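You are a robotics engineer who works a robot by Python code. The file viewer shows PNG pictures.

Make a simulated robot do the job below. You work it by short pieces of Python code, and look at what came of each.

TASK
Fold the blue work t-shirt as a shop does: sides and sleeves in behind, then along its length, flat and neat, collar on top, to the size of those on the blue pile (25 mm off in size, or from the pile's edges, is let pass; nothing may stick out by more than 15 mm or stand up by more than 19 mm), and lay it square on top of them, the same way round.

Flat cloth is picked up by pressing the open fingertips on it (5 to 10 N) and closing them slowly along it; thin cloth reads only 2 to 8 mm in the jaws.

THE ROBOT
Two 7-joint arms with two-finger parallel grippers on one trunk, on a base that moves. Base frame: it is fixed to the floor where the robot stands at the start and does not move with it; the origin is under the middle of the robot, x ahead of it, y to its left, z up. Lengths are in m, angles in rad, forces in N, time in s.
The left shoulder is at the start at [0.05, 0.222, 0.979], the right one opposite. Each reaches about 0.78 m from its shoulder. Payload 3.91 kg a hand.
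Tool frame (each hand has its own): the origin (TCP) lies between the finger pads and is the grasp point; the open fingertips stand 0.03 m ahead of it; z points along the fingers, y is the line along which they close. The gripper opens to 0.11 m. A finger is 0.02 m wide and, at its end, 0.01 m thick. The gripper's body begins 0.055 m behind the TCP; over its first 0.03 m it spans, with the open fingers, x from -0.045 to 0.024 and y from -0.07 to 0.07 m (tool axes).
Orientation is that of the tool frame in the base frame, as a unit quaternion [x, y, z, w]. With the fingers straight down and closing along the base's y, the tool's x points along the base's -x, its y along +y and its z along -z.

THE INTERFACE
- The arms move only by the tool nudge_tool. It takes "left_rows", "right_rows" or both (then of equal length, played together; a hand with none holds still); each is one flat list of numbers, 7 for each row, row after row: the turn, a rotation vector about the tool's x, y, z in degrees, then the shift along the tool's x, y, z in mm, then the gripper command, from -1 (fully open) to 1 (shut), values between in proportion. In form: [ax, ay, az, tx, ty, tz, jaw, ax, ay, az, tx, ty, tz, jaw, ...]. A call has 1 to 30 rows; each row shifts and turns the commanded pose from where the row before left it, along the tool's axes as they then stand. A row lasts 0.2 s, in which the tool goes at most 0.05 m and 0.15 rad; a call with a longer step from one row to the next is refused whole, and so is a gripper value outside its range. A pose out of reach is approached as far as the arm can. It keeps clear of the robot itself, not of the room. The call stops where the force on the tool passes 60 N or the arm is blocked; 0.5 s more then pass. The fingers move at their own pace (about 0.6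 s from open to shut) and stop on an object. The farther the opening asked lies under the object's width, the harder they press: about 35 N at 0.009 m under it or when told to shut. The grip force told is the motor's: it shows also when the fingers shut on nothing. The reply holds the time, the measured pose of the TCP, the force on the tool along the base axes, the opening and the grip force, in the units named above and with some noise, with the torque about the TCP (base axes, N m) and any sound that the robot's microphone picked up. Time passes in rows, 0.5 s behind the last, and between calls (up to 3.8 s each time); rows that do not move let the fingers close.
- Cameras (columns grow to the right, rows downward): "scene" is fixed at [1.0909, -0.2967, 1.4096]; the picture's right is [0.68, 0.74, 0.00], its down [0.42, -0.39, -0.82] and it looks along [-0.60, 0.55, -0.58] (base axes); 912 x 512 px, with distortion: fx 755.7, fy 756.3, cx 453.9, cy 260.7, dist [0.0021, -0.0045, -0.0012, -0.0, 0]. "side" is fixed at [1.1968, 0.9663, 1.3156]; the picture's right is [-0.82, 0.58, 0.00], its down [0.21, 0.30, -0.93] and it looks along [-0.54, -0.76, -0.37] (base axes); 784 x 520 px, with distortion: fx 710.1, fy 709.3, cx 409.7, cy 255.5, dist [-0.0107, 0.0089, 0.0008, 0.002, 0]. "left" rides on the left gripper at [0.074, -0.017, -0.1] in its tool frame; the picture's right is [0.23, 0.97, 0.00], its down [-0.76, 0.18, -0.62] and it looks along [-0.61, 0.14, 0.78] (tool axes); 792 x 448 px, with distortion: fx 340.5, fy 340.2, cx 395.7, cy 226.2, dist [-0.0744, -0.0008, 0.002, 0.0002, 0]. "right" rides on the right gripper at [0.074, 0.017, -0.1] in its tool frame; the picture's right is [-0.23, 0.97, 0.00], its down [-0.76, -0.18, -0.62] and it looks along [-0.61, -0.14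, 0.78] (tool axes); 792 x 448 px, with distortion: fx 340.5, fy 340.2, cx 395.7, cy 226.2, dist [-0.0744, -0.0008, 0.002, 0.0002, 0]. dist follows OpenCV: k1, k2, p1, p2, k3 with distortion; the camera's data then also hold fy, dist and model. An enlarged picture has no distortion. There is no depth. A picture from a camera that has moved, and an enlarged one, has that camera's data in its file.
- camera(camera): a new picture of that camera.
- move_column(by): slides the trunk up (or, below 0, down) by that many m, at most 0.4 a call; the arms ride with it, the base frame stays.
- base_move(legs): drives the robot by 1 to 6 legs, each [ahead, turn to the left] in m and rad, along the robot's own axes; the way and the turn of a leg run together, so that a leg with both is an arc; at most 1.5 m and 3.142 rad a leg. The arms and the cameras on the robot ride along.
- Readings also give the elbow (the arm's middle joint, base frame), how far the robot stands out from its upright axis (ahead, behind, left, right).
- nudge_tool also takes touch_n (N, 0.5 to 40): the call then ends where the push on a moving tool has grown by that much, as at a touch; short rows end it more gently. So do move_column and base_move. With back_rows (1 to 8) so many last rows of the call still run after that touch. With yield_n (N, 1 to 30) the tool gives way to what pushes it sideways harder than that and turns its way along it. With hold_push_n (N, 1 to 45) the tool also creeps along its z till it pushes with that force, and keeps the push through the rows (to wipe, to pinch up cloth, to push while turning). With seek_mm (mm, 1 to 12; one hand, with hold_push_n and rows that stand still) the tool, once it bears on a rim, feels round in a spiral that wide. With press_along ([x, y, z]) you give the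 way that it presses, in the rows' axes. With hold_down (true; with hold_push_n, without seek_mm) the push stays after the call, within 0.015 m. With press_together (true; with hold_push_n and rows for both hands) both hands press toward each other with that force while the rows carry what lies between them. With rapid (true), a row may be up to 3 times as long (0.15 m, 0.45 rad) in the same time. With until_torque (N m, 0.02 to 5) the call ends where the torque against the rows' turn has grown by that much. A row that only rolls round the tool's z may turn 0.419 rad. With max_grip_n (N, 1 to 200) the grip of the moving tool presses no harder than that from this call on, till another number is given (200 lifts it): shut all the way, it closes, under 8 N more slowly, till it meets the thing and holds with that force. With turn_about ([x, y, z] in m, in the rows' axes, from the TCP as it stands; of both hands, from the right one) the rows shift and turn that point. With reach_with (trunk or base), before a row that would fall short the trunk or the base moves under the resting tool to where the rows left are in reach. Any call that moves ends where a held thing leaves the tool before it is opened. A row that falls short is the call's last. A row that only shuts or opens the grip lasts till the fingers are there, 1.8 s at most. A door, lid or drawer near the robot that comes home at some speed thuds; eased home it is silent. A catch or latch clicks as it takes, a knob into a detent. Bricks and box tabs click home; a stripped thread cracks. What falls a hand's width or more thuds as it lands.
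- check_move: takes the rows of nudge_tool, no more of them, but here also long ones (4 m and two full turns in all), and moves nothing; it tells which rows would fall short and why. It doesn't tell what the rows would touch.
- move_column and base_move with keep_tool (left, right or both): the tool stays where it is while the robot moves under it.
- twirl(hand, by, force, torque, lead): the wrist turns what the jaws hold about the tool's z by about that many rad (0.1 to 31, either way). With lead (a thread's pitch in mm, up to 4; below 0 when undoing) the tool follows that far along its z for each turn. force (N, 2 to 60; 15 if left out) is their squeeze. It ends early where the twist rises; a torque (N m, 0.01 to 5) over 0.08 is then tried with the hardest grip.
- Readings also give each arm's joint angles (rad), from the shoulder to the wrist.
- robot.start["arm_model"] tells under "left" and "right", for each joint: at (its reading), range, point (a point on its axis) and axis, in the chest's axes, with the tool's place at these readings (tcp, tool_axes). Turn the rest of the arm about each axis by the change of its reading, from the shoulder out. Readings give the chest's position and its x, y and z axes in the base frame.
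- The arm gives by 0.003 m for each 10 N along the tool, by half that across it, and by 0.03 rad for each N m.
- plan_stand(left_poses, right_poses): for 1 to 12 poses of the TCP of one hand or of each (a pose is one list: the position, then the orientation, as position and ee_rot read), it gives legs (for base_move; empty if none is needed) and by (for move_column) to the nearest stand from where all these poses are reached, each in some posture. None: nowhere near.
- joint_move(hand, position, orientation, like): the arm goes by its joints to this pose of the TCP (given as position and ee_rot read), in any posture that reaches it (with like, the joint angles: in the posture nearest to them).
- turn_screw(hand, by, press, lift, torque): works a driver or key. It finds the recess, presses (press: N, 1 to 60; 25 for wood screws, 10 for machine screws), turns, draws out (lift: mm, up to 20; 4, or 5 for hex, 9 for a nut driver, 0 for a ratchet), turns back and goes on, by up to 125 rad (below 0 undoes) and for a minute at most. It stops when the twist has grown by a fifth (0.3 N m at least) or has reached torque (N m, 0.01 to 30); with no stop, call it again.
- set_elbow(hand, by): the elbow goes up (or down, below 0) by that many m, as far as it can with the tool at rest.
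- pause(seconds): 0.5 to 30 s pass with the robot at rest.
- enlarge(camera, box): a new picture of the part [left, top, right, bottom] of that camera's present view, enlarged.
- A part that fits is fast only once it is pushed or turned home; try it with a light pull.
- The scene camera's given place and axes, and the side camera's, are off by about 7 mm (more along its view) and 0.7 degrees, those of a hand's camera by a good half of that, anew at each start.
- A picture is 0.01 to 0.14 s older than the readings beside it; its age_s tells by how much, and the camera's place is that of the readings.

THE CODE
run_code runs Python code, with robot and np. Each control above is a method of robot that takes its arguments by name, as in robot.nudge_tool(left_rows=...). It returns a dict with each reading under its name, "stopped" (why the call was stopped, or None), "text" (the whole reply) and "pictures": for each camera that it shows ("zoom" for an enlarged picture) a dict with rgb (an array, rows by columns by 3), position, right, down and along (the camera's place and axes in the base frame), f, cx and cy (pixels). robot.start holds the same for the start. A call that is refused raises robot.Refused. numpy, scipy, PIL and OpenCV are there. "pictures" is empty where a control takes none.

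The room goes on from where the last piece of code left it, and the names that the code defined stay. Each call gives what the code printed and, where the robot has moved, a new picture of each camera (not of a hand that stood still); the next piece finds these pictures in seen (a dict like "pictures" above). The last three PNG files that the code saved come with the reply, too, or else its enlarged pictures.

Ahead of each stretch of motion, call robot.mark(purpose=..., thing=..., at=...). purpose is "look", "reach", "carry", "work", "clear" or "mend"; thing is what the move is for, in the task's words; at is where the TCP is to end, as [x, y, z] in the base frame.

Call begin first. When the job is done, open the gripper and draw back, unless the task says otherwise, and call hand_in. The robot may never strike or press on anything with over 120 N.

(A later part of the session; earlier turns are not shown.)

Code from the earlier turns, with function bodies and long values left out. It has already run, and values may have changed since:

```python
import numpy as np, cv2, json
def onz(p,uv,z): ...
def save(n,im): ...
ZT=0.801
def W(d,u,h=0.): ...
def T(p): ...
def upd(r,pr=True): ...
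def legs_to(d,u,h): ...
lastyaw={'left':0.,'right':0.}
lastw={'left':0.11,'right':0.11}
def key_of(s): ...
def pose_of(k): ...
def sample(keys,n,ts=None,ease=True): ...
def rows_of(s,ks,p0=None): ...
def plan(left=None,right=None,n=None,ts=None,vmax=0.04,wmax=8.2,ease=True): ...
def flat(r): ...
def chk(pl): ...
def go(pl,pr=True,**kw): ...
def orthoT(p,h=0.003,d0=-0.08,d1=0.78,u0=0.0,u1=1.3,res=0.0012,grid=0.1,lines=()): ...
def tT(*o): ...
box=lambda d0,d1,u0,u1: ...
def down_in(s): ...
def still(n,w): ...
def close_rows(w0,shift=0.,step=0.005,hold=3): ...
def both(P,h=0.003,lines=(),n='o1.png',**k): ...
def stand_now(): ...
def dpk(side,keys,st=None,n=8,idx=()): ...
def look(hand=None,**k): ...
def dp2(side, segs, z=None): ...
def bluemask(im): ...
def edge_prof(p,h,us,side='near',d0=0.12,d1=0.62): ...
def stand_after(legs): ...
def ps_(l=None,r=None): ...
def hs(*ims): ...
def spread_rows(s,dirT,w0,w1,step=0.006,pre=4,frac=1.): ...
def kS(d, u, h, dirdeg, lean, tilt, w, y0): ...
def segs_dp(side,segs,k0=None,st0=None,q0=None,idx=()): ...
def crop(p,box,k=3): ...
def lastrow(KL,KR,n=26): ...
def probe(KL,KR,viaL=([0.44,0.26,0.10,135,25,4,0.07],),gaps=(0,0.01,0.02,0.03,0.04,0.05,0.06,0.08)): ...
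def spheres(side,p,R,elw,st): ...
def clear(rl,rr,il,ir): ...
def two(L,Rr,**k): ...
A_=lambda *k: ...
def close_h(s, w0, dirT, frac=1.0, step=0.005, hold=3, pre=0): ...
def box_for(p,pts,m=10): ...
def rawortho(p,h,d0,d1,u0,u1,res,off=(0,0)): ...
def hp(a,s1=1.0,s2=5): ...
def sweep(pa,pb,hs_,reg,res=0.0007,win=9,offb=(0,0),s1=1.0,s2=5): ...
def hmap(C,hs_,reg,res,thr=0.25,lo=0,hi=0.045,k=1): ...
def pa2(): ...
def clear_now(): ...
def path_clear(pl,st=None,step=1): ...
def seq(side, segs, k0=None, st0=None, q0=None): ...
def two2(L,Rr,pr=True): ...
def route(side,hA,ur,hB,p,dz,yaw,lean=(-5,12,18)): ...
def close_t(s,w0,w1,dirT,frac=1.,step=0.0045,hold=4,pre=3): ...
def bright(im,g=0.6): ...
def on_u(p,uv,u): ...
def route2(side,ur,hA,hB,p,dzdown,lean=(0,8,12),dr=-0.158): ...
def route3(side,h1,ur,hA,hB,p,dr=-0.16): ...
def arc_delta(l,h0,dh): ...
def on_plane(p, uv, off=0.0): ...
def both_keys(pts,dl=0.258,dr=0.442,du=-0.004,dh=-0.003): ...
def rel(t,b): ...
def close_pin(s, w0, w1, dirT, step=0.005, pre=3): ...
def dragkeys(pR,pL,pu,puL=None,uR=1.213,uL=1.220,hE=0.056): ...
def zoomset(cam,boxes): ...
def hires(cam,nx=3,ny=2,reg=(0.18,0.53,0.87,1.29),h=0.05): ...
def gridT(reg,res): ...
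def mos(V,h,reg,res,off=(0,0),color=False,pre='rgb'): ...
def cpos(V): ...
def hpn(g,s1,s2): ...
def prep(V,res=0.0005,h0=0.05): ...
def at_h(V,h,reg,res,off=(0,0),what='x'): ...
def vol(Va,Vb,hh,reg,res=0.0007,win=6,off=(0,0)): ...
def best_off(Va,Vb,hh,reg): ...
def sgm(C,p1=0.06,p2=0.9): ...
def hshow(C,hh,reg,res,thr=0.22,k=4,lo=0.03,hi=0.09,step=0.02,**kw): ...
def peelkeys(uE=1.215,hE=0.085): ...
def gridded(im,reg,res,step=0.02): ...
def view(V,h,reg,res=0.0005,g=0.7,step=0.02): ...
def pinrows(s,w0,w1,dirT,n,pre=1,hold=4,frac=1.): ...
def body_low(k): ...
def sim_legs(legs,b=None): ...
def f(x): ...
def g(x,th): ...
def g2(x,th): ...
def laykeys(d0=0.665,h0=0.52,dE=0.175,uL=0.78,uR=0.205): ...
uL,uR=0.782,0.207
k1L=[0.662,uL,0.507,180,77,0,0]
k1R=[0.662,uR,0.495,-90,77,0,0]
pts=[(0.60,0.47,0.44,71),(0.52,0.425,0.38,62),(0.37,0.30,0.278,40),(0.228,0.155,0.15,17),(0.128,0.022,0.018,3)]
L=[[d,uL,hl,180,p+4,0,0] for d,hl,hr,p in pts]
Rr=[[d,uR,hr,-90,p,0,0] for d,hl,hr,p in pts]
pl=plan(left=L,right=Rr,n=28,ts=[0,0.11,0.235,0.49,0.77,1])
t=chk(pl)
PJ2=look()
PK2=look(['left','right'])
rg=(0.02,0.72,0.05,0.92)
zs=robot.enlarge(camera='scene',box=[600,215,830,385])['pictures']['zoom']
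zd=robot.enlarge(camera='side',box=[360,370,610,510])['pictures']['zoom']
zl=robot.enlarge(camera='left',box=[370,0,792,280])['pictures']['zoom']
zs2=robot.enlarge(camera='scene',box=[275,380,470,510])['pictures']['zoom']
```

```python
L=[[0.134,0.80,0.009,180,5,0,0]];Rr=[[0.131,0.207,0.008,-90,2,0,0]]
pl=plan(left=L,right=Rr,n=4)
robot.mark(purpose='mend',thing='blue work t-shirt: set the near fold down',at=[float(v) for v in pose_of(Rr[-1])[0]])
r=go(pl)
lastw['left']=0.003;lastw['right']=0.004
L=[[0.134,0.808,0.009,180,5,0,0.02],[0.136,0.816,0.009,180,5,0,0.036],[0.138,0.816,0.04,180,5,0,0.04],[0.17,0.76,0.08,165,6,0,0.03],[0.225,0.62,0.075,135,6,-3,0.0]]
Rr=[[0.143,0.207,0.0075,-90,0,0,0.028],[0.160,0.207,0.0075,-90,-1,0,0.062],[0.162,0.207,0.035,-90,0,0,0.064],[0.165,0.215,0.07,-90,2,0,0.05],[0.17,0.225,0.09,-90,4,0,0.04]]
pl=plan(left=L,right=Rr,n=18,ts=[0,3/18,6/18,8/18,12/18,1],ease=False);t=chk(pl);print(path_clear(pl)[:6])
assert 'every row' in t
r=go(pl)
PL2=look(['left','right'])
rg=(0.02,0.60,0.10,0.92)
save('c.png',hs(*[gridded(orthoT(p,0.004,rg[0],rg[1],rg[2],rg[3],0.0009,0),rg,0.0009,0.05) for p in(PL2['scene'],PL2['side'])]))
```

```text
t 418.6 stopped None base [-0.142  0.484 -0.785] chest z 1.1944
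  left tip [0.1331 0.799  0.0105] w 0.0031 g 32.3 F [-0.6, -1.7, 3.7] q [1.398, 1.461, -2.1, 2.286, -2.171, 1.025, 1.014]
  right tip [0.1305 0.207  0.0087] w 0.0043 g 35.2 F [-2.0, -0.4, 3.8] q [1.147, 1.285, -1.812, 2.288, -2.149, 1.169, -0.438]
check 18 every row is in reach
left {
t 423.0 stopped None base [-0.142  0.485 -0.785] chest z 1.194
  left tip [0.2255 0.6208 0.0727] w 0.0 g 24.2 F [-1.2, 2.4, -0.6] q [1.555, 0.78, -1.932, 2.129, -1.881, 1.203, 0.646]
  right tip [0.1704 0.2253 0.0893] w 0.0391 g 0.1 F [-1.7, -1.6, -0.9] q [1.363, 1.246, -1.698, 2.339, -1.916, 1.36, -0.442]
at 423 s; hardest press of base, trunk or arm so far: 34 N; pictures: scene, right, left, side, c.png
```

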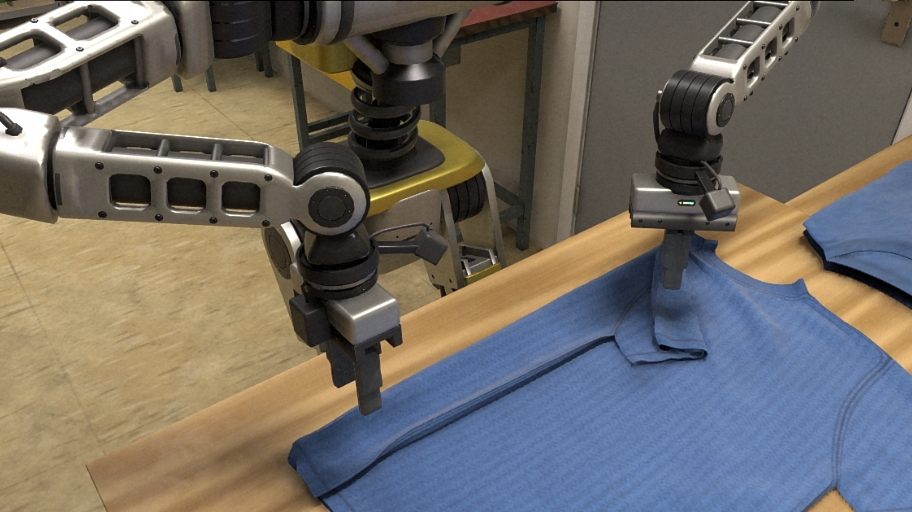

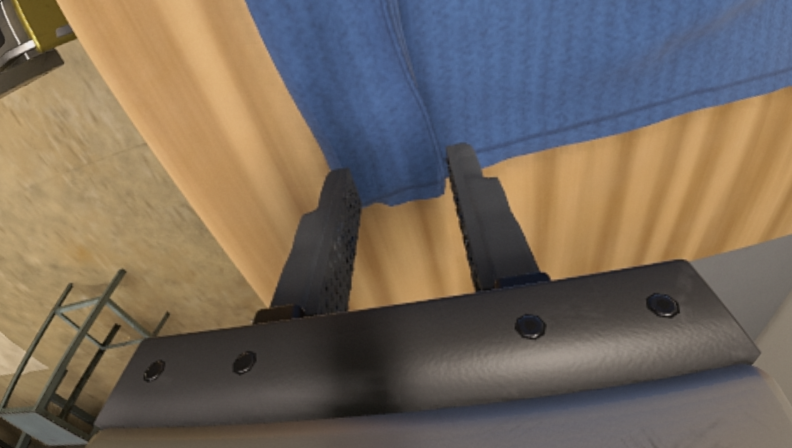

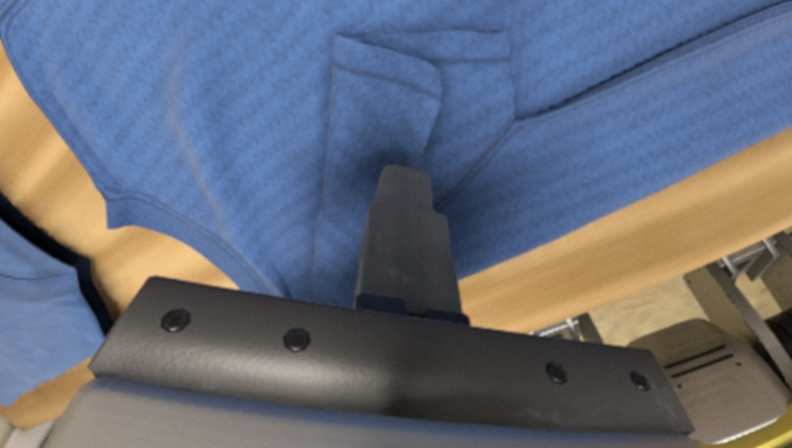

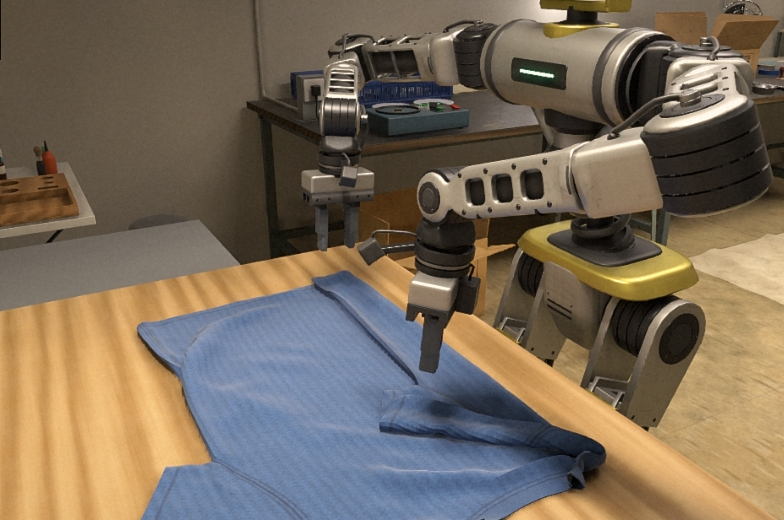

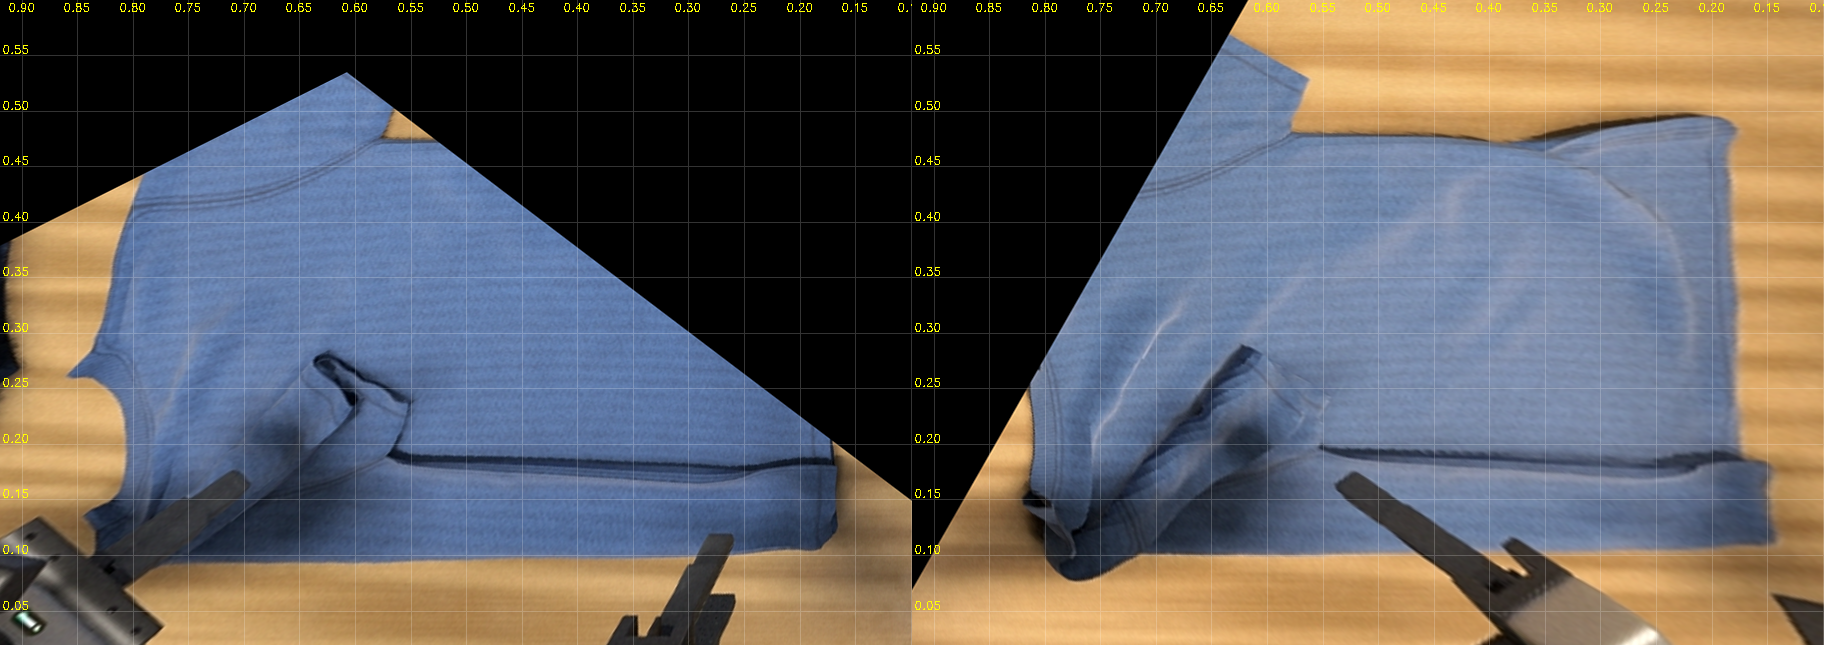

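```python
zl=robot.enlarge(camera='left',box=[250,0,600,260])['pictures']['zoom']
zs=robot.enlarge(camera='scene',box=[600,215,830,385])['pictures']['zoom']
zd=robot.enlarge(camera='side',box=[360,370,620,510])['pictures']['zoom']
rg=(0.06,0.38,0.52,0.88)
save('c.png',hs(gridded(orthoT(zl,0.01,*rg,0.0005,0),rg,0.0005,0.02),gridded(orthoT(zs,0.01,*rg,0.0005,0),rg,0.0005,0.02)))
save('b.png',np.vstack([bright(zs['rgb'],0.8)[:,:784],bright(zd['rgb'],0.8)]))
print(tT((PL2['left'],(440,70)),(PL2['scene'],(659,346))),tT((PL2['left'],(336,34)),(PL2['scene'],(706,353))),tT((PL2['left'],(509,32)),(PL2['scene'],(632,364))))
```

```text
(array([0.2461, 0.5838, 0.0205]), [0.0012, 0.0012]) (array([0.2873, 0.6194, 0.0191]), [0.0002, 0.0002]) (array([0.2428, 0.5436, 0.0122]), [0.0008, 0.0008])
at 423 s; hardest press of base, trunk or arm so far: 34 N; pictures: c.png, b.png
```

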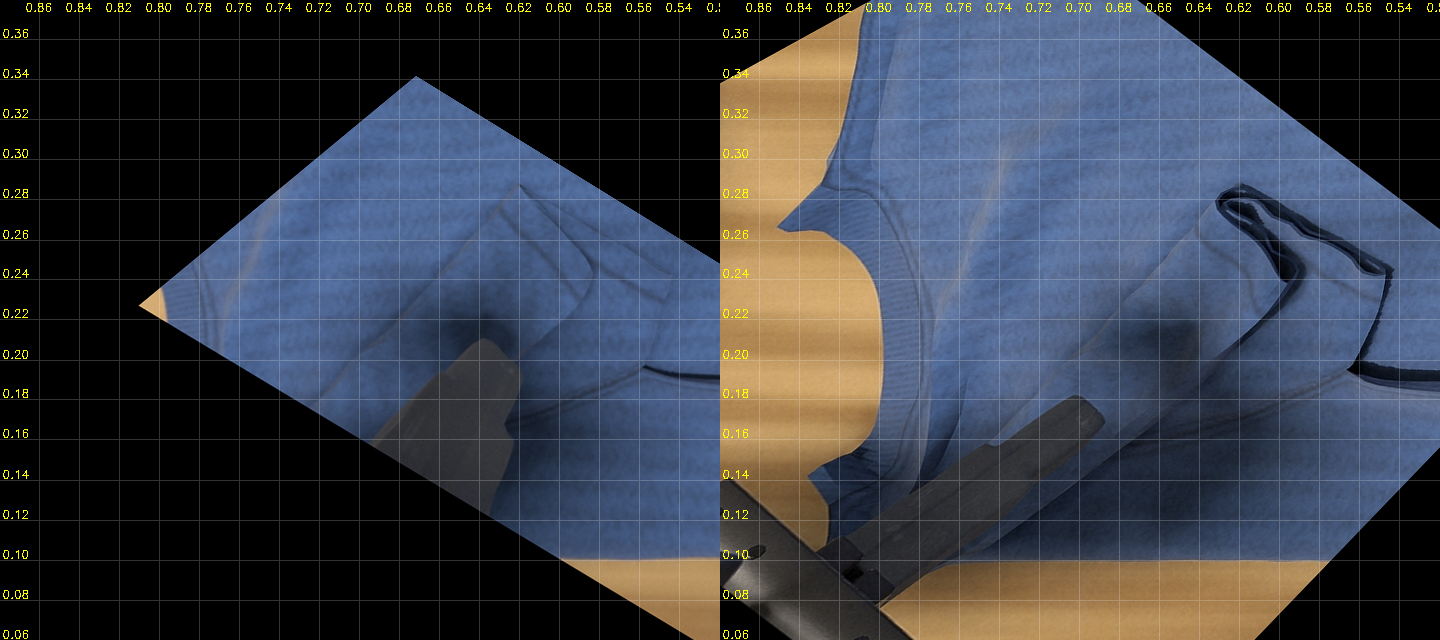

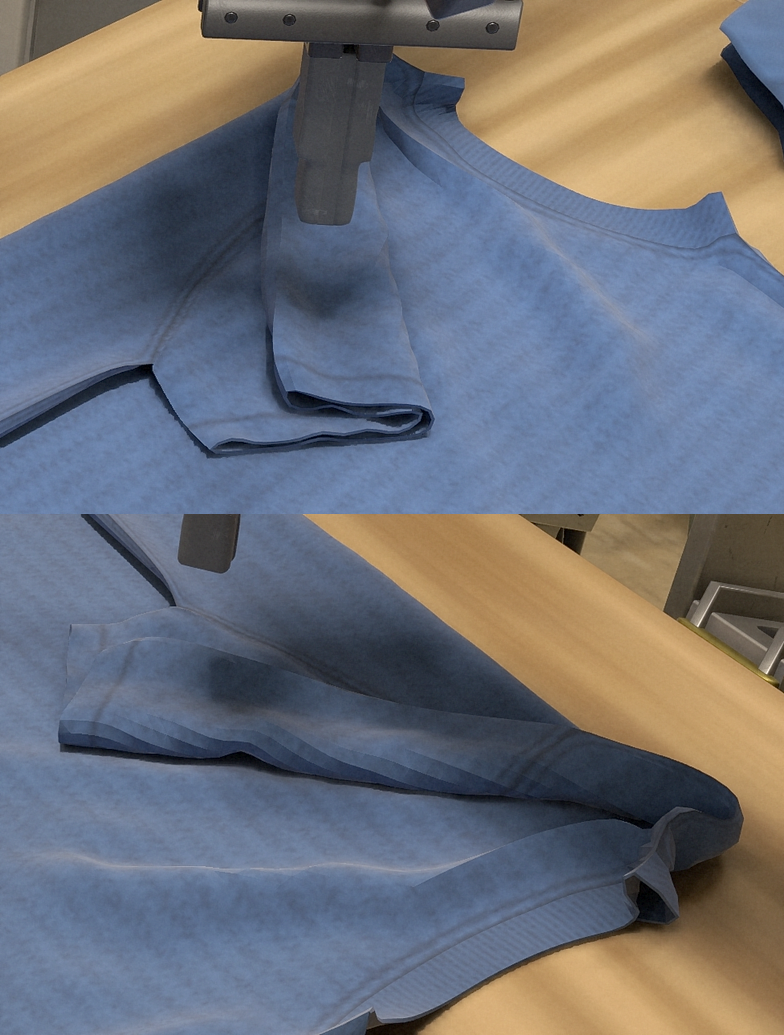

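```python
def stroke_keys(pin,dirdeg,yaw,w0,w1,dh0,dh1,hpin,lean=0,n=12):
    c=np.array([np.cos(np.radians(dirdeg)),np.sin(np.radians(dirdeg))]);out=[]
    for f in np.linspace(0,1,n+1):
        w=w0+(w1-w0)*f;dh=dh0+(dh1-dh0)*f;sep=w+0.01;ti=np.degrees(np.arcsin(dh/sep/np.cos(np.radians(lean))));p=np.array(pin)+c*sep/2
        out.append(kS(p[0],p[1],hpin+dh/2,dirdeg,lean,-ti,w,yaw))
    return out
def up(k,dh): k=list(k);k[2]+=dh;return k
def run_stroke(KS,push=6,via=None,pre=2,hover=0.025):
    # KS: {side:keys}; comes down on keys[0], then spreads under a held push
    arg={s:(list((via or {}).get(s,[]))+[up(k[0],hover),k[0]]) for s,k in KS.items()}
    m=len(next(iter(arg.values())));ts=list(np.linspace(0,0.72,m))+[1]
    pl=plan(**arg,ts=ts);t=robot.check_move(**{s+'_rows':flat(r) for s,r in pl['rows'].items()})['text'];assert 'every row' in t,t
    o=path_clear(pl)
    if not isinstance(o,str): assert o[-1][0]>0.012,o
    r=go(pl,pr=False)
    if r['stopped']: print('stopped',r['stopped']);return r
    rows={s:still(pre,k[0][6])+flat(rows_of(s,k[1:],pose_of(k[0])))+still(1,k[-1][6]) for s,k in KS.items()}
    v=sum(np.array(down_in(s)) for s in KS);v/=np.linalg.norm(v)
    r=robot.nudge_tool(**{s+'_rows':x for s,x in rows.items()},hold_push_n=push,press_along=[float(x) for x in v])
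    for s,k in KS.items(): lastw[s]=k[-1][6];lastyaw[s]=k[-1][3]
    return upd(r)
ks=stroke_keys((0.200,0.603),43,133,0.015,0.11,0.0028,0.0012,0.007,lean=5,n=12)
print(np.round(ks[0],3),np.round(ks[-1],3))
robot.mark(purpose='mend',thing='blue work t-shirt: unroll the near sleeve',at=[float(v) for v in pose_of(ks[-1])[0]])
r=run_stroke({'left':ks},push=5)
PM2=look(['left'])
zs=robot.enlarge(camera='scene',box=[600,215,830,385])['pictures']['zoom']
zd=robot.enlarge(camera='side',box=[340,370,620,510])['pictures']['zoom']
save('b.png',np.vstack([bright(zs['rgb'],0.8)[:,:784],bright(zd['rgb'],0.8)]))
```

```text
[  0.209   0.612   0.008 133.      8.131   0.746   0.015] [  0.244   0.644   0.008 133.      3.831  -3.265   0.11 ]
t 427.2 stopped None base [-0.142  0.485 -0.785] chest z 1.1941
  left tip [0.2424 0.6419 0.004 ] w 0.11 g 0.1 F [-2.7, 0.0, 6.6] q [1.417, 0.777, -1.986, 1.939, -1.936, 1.052, 0.471]
  right tip [0.1694 0.2248 0.0896] w 0.0391 g 0.0 F [-1.3, -0.8, -0.8] q [1.363, 1.248, -1.698, 2.342, -1.916, 1.36, -0.442]
at 427 s; hardest press of base, trunk or arm so far: 34 N; pictures: scene, left, side, b.png
```

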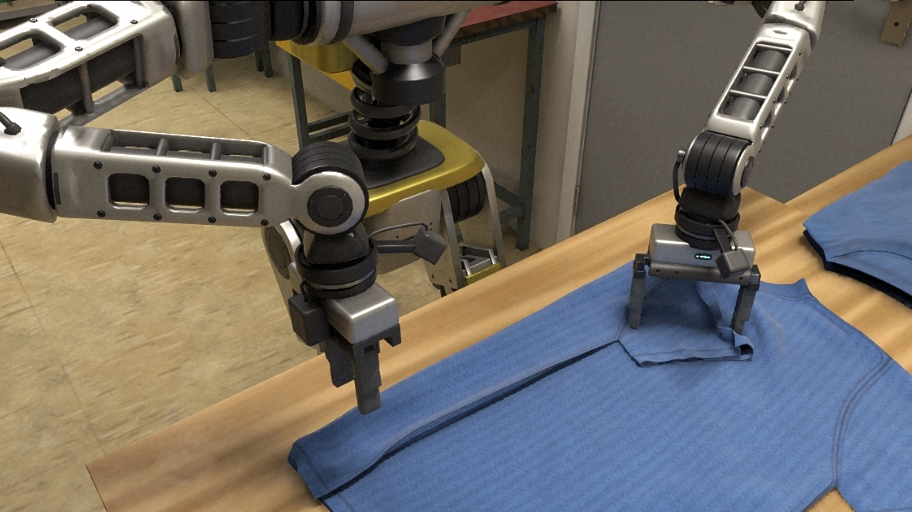

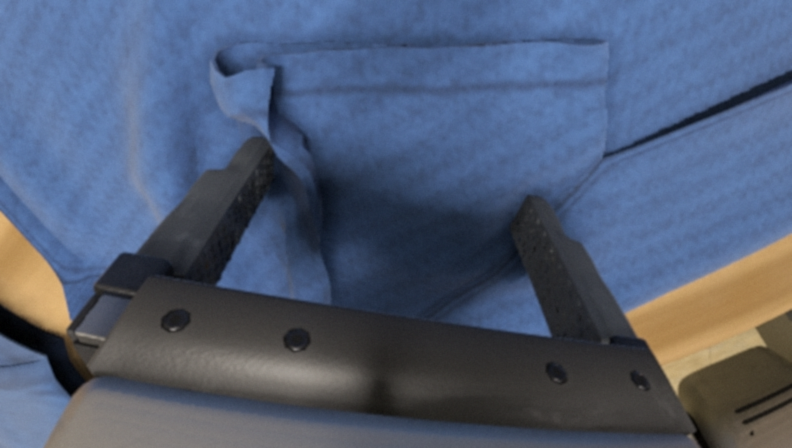

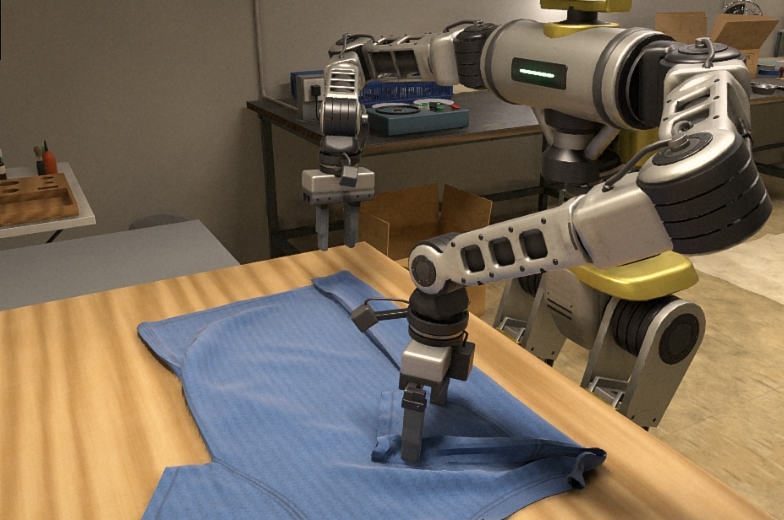

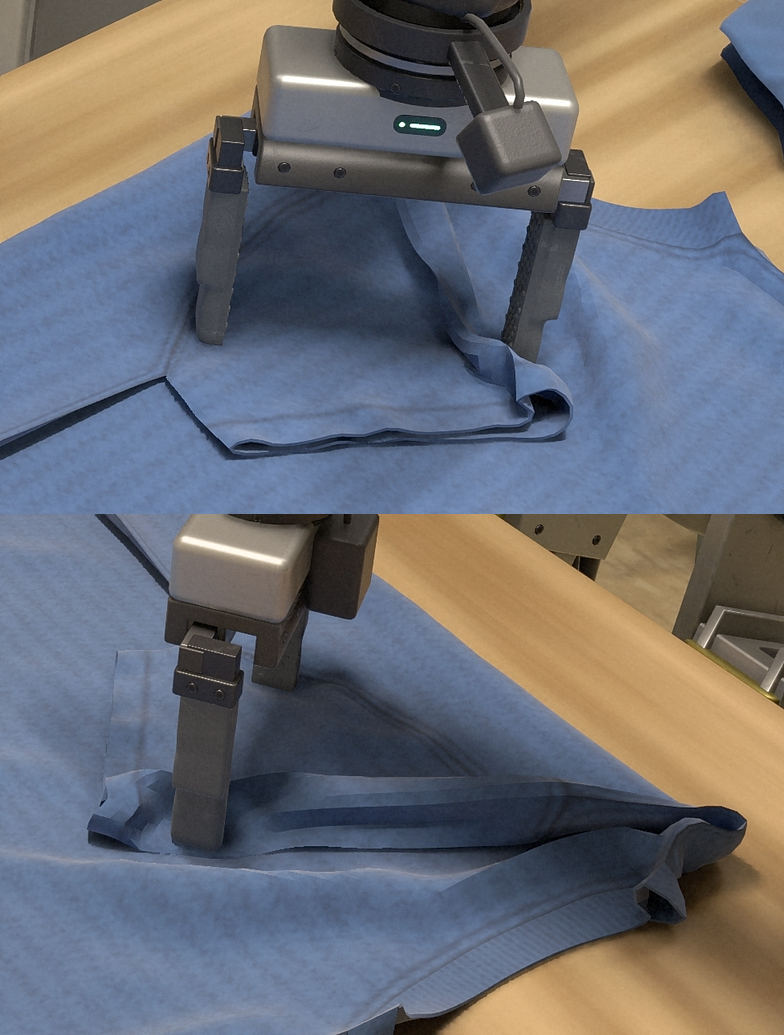

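```python
zl=robot.enlarge(camera='left',box=[150,0,640,330])['pictures']['zoom']
rg=(0.06,0.38,0.52,0.88)
save('c.png',hs(gridded(orthoT(zl,0.012,*rg,0.0005,0),rg,0.0005,0.02),gridded(orthoT(zd,0.015,*rg,0.0005,0),rg,0.0005,0.02)))
print(tT((PM2['left'],(275,66)),(PM2['scene'],(738,346))))
```

```text
(array([0.3051, 0.6488, 0.0266]), [0.0019, 0.0019])
at 427 s; hardest press of base, trunk or arm so far: 34 N; pictures: c.png
```

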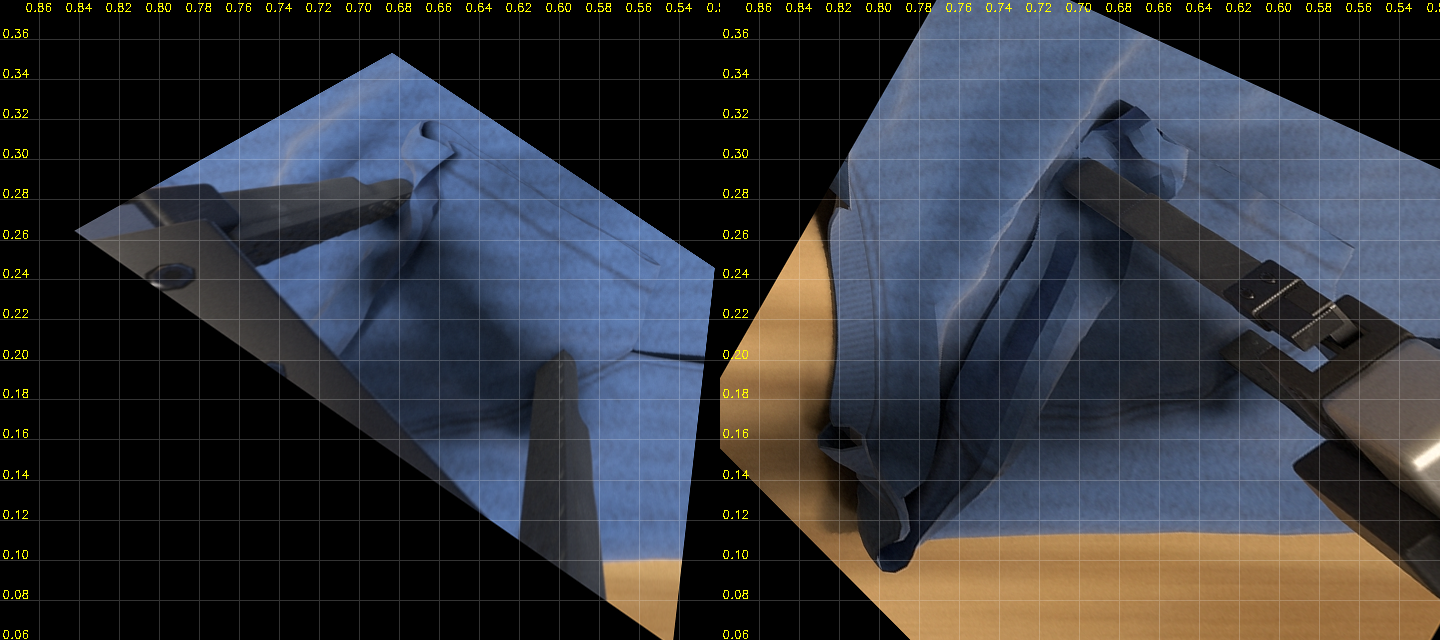

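```python
k0=key_of('left')
ks=stroke_keys((0.203,0.668),55,145,0.0,0.10,0.0006,0.0008,0.0065,lean=5,n=11)
robot.mark(purpose='mend',thing='blue work t-shirt: unroll the near sleeve',at=[float(v) for v in pose_of(ks[-1])[0]])
v1=list(k0);v1[2]=0.04;v1[6]=0.10
r=run_stroke({'left':ks},push=5,via={'left':[v1]},hover=0.036)
PN2=look(['left'])
zs=robot.enlarge(camera='scene',box=[600,215,830,385])['pictures']['zoom']
zd=robot.enlarge(camera='side',box=[340,370,620,510])['pictures']['zoom']
save('b.png',np.vstack([bright(zs['rgb'],0.8)[:,:784],bright(zd['rgb'],0.8)]))
```

```text
t 432.1 stopped None base [-0.142  0.484 -0.785] chest z 1.1938
  left tip [0.2346 0.7125 0.0039] w 0.0998 g 0.9 F [-2.5, -1.1, 4.7] q [1.424, 0.993, -2.007, 1.986, -1.948, 1.028, 0.513]
  right tip [0.1695 0.2249 0.0894] w 0.0391 g 0.1 F [-1.0, -0.6, 0.1] q [1.363, 1.248, -1.698, 2.342, -1.916, 1.361, -0.442]
at 432 s; hardest press of base, trunk or arm so far: 34 N; pictures: scene, left, side, b.png
```

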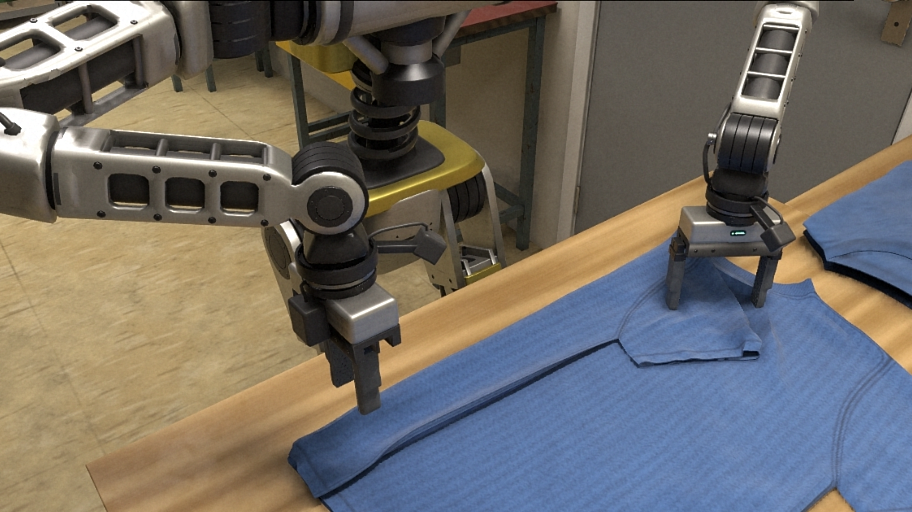

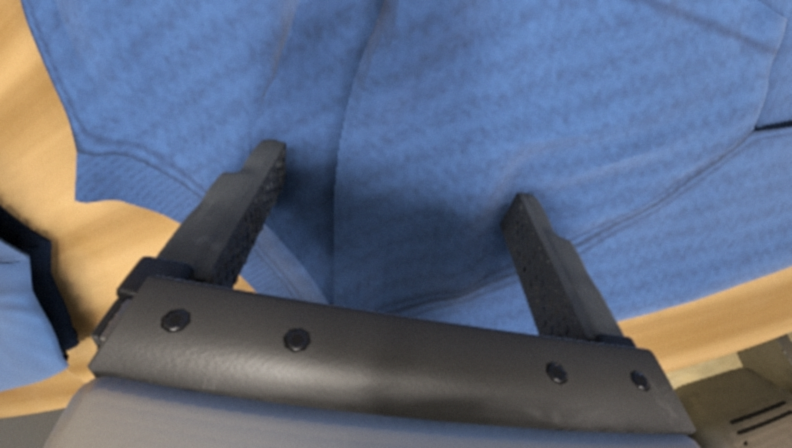

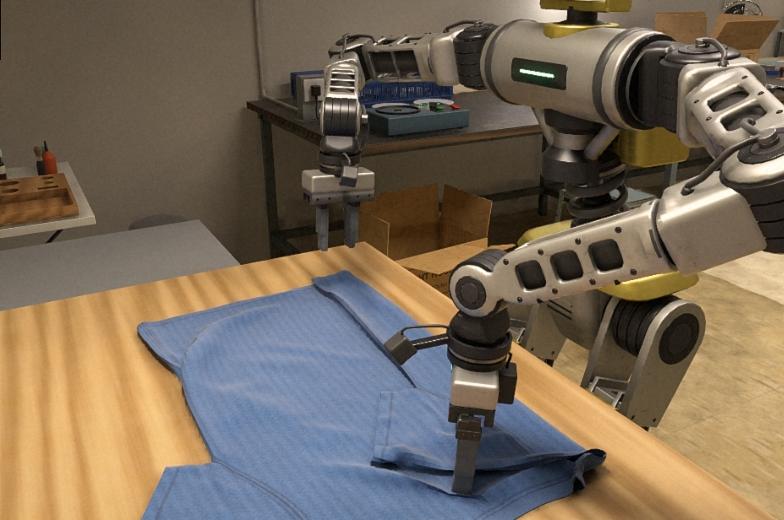

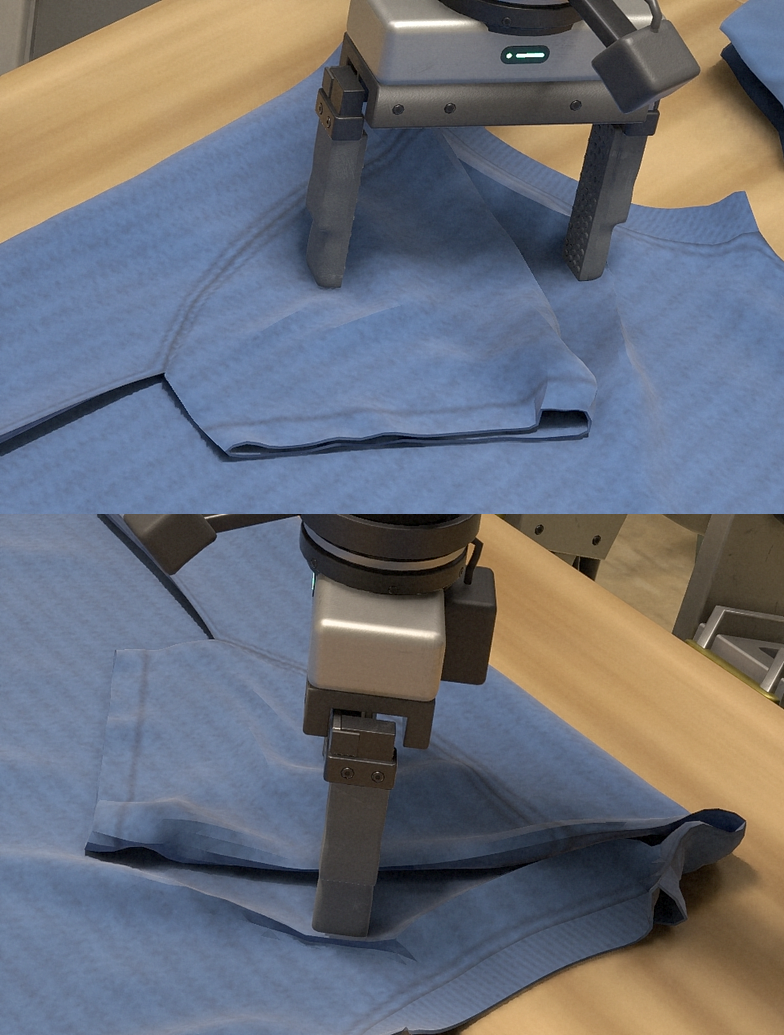

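```python
k0=key_of('left');v1=list(k0);v1[2]=0.035
k=[0.145,0.775,0.075,150,2,0,0.07]
pl=plan(left=[v1,k],ts=[0,0.35,1],n=6);t=chk(pl);assert 'every row' in t
robot.mark(purpose='mend',thing='blue work t-shirt: near shoulder corner',at=[float(v) for v in pose_of(k)[0]])
r=go(pl)
PO2=look(['left'])
zl=robot.enlarge(camera='left',box=[230,60,600,300])['pictures']['zoom']
zs=robot.enlarge(camera='scene',box=[640,205,830,325])['pictures']['zoom']
zd=robot.enlarge(camera='side',box=[490,410,630,510])['pictures']['zoom']
rg=(0.04,0.32,0.66,0.90)
save('c.png',hs(gridded(bright(orthoT(zl,0.012,*rg,0.0004,0),0.8),rg,0.0004,0.02),gridded(bright(orthoT(zs,0.012,*rg,0.0004,0),0.8),rg,0.0004,0.02)))
save('b.png',np.vstack([bright(zs['rgb'],0.7)[:,:784],bright(zd['rgb'],0.7)]));save('a.png',bright(zl['rgb'],0.7))
```

```text
check 6 every row is in reach
t 433.8 stopped None base [-0.142  0.485 -0.785] chest z 1.1938
  left tip [0.1456 0.7757 0.073 ] w 0.0701 g 0.1 F [-0.4, 1.0, 0.9] q [1.539, 1.429, -1.976, 2.37, -1.937, 1.258, 0.494]
  right tip [0.1698 0.225  0.0894] w 0.0391 g 0.0 F [-1.0, -1.0, 0.2] q [1.363, 1.248, -1.698, 2.342, -1.915, 1.36, -0.442]
at 434 s; hardest press of base, trunk or arm so far: 34 N; pictures: scene, left, side, c.png, b.png, a.png
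```

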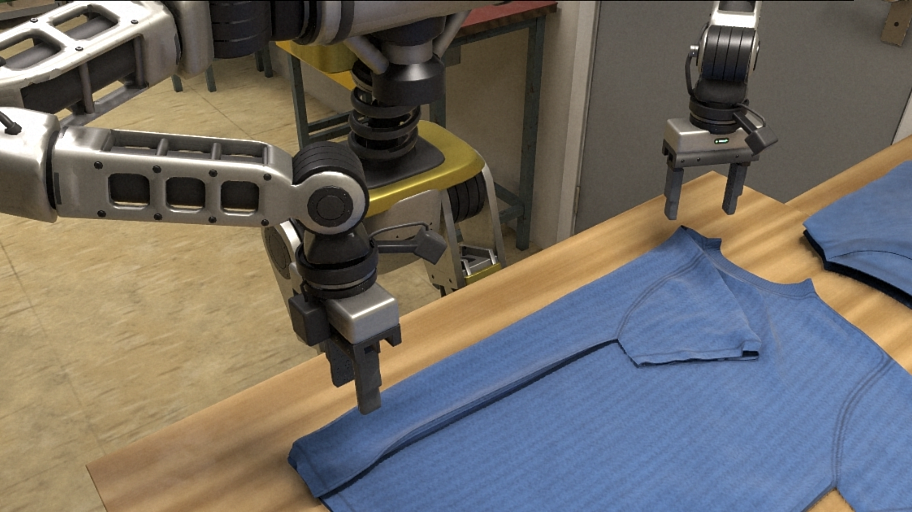

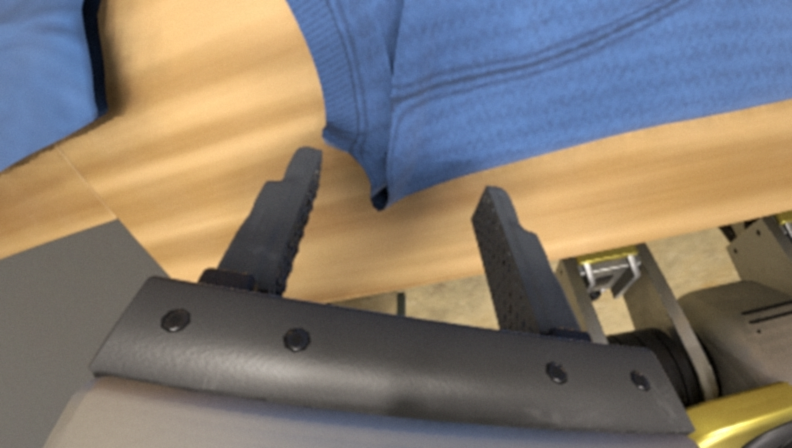

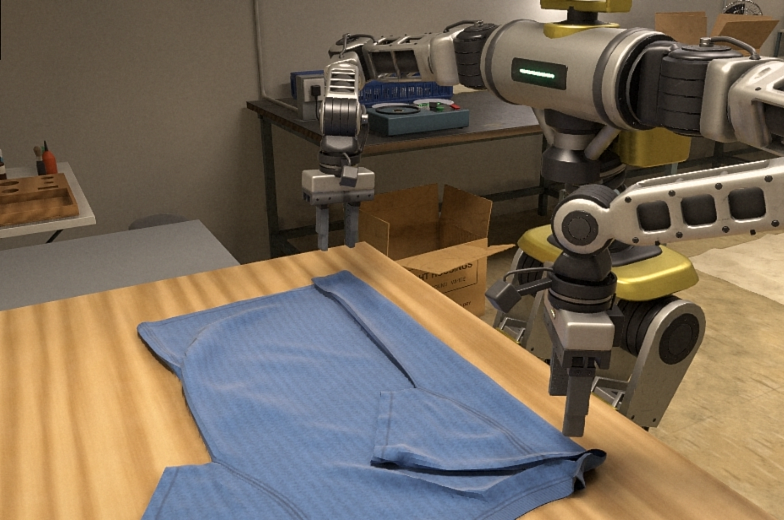

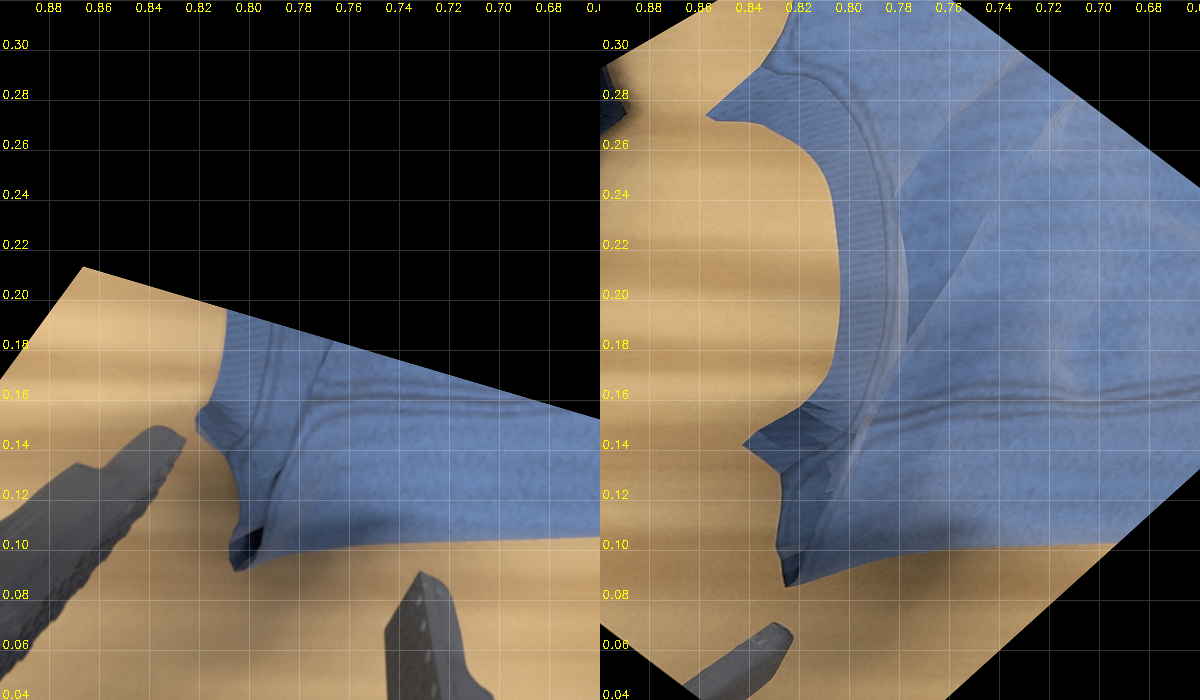

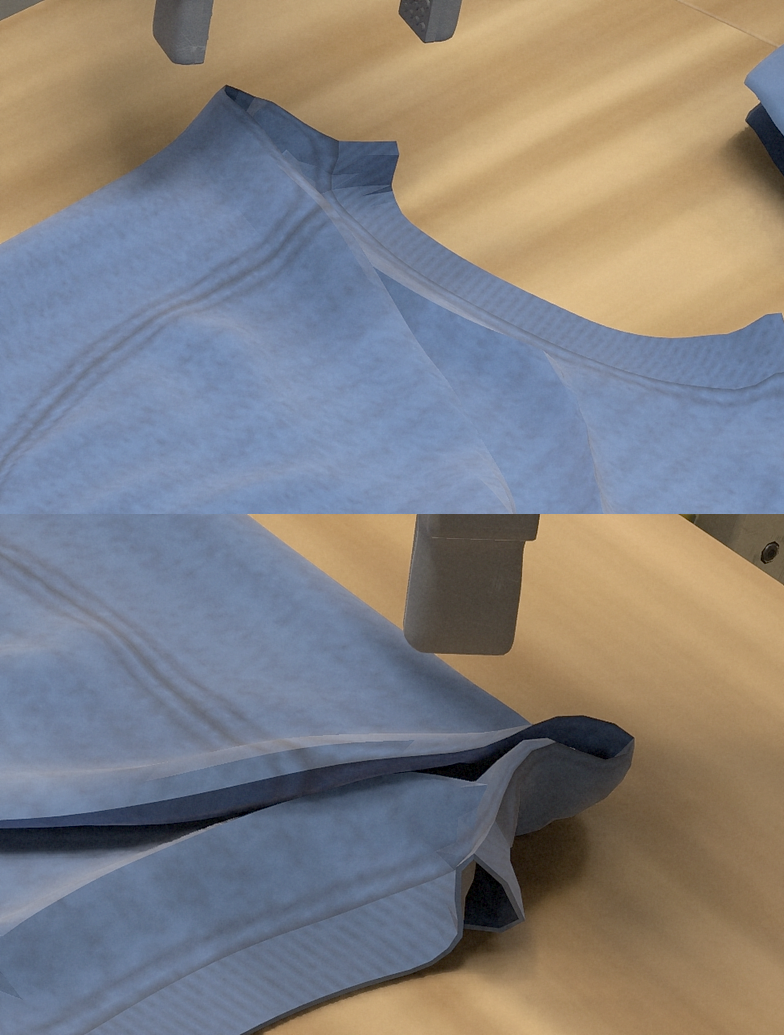

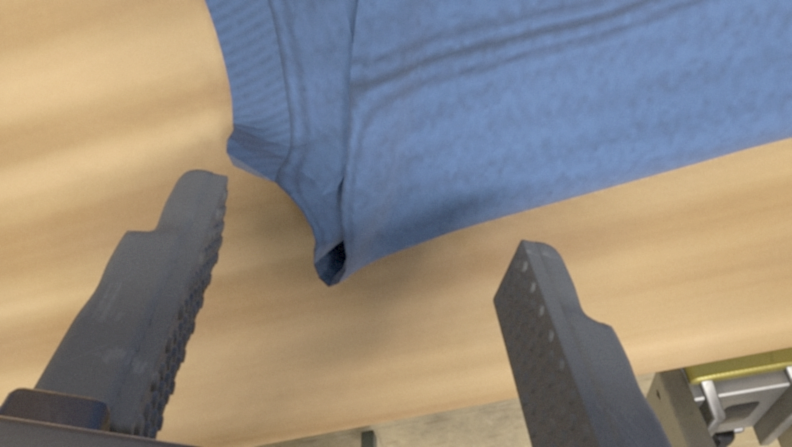

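```python
ks=stroke_keys((0.130,0.742),88,178,0.0,0.092,0.0003,-0.0005,0.0065,lean=0,n=10)
robot.mark(purpose='mend',thing='blue work t-shirt: flatten the near shoulder corner',at=[float(v) for v in pose_of(ks[-1])[0]])
r=run_stroke({'left':ks},push=6,hover=0.03)
zs=robot.enlarge(camera='scene',box=[640,205,830,325])['pictures']['zoom']
zd=robot.enlarge(camera='side',box=[490,410,630,510])['pictures']['zoom']
save('b.png',np.vstack([bright(zs['rgb'],0.7)[:,:784],bright(zd['rgb'],0.7)]))
```

```text
t 438.6 stopped None base [-0.142  0.484 -0.785] chest z 1.1934
  left tip [0.1318 0.7906 0.0025] w 0.0899 g 1.7 F [0.8, -4.1, 7.0] q [1.386, 1.384, -2.079, 2.227, -2.054, 1.058, 0.949]
  right tip [0.1696 0.2246 0.0894] w 0.0391 g 0.0 F [-0.9, -1.2, -0.6] q [1.363, 1.248, -1.698, 2.342, -1.915, 1.361, -0.442]
at 439 s; hardest press of base, trunk or arm so far: 34 N; pictures: scene, left, side, b.png
```

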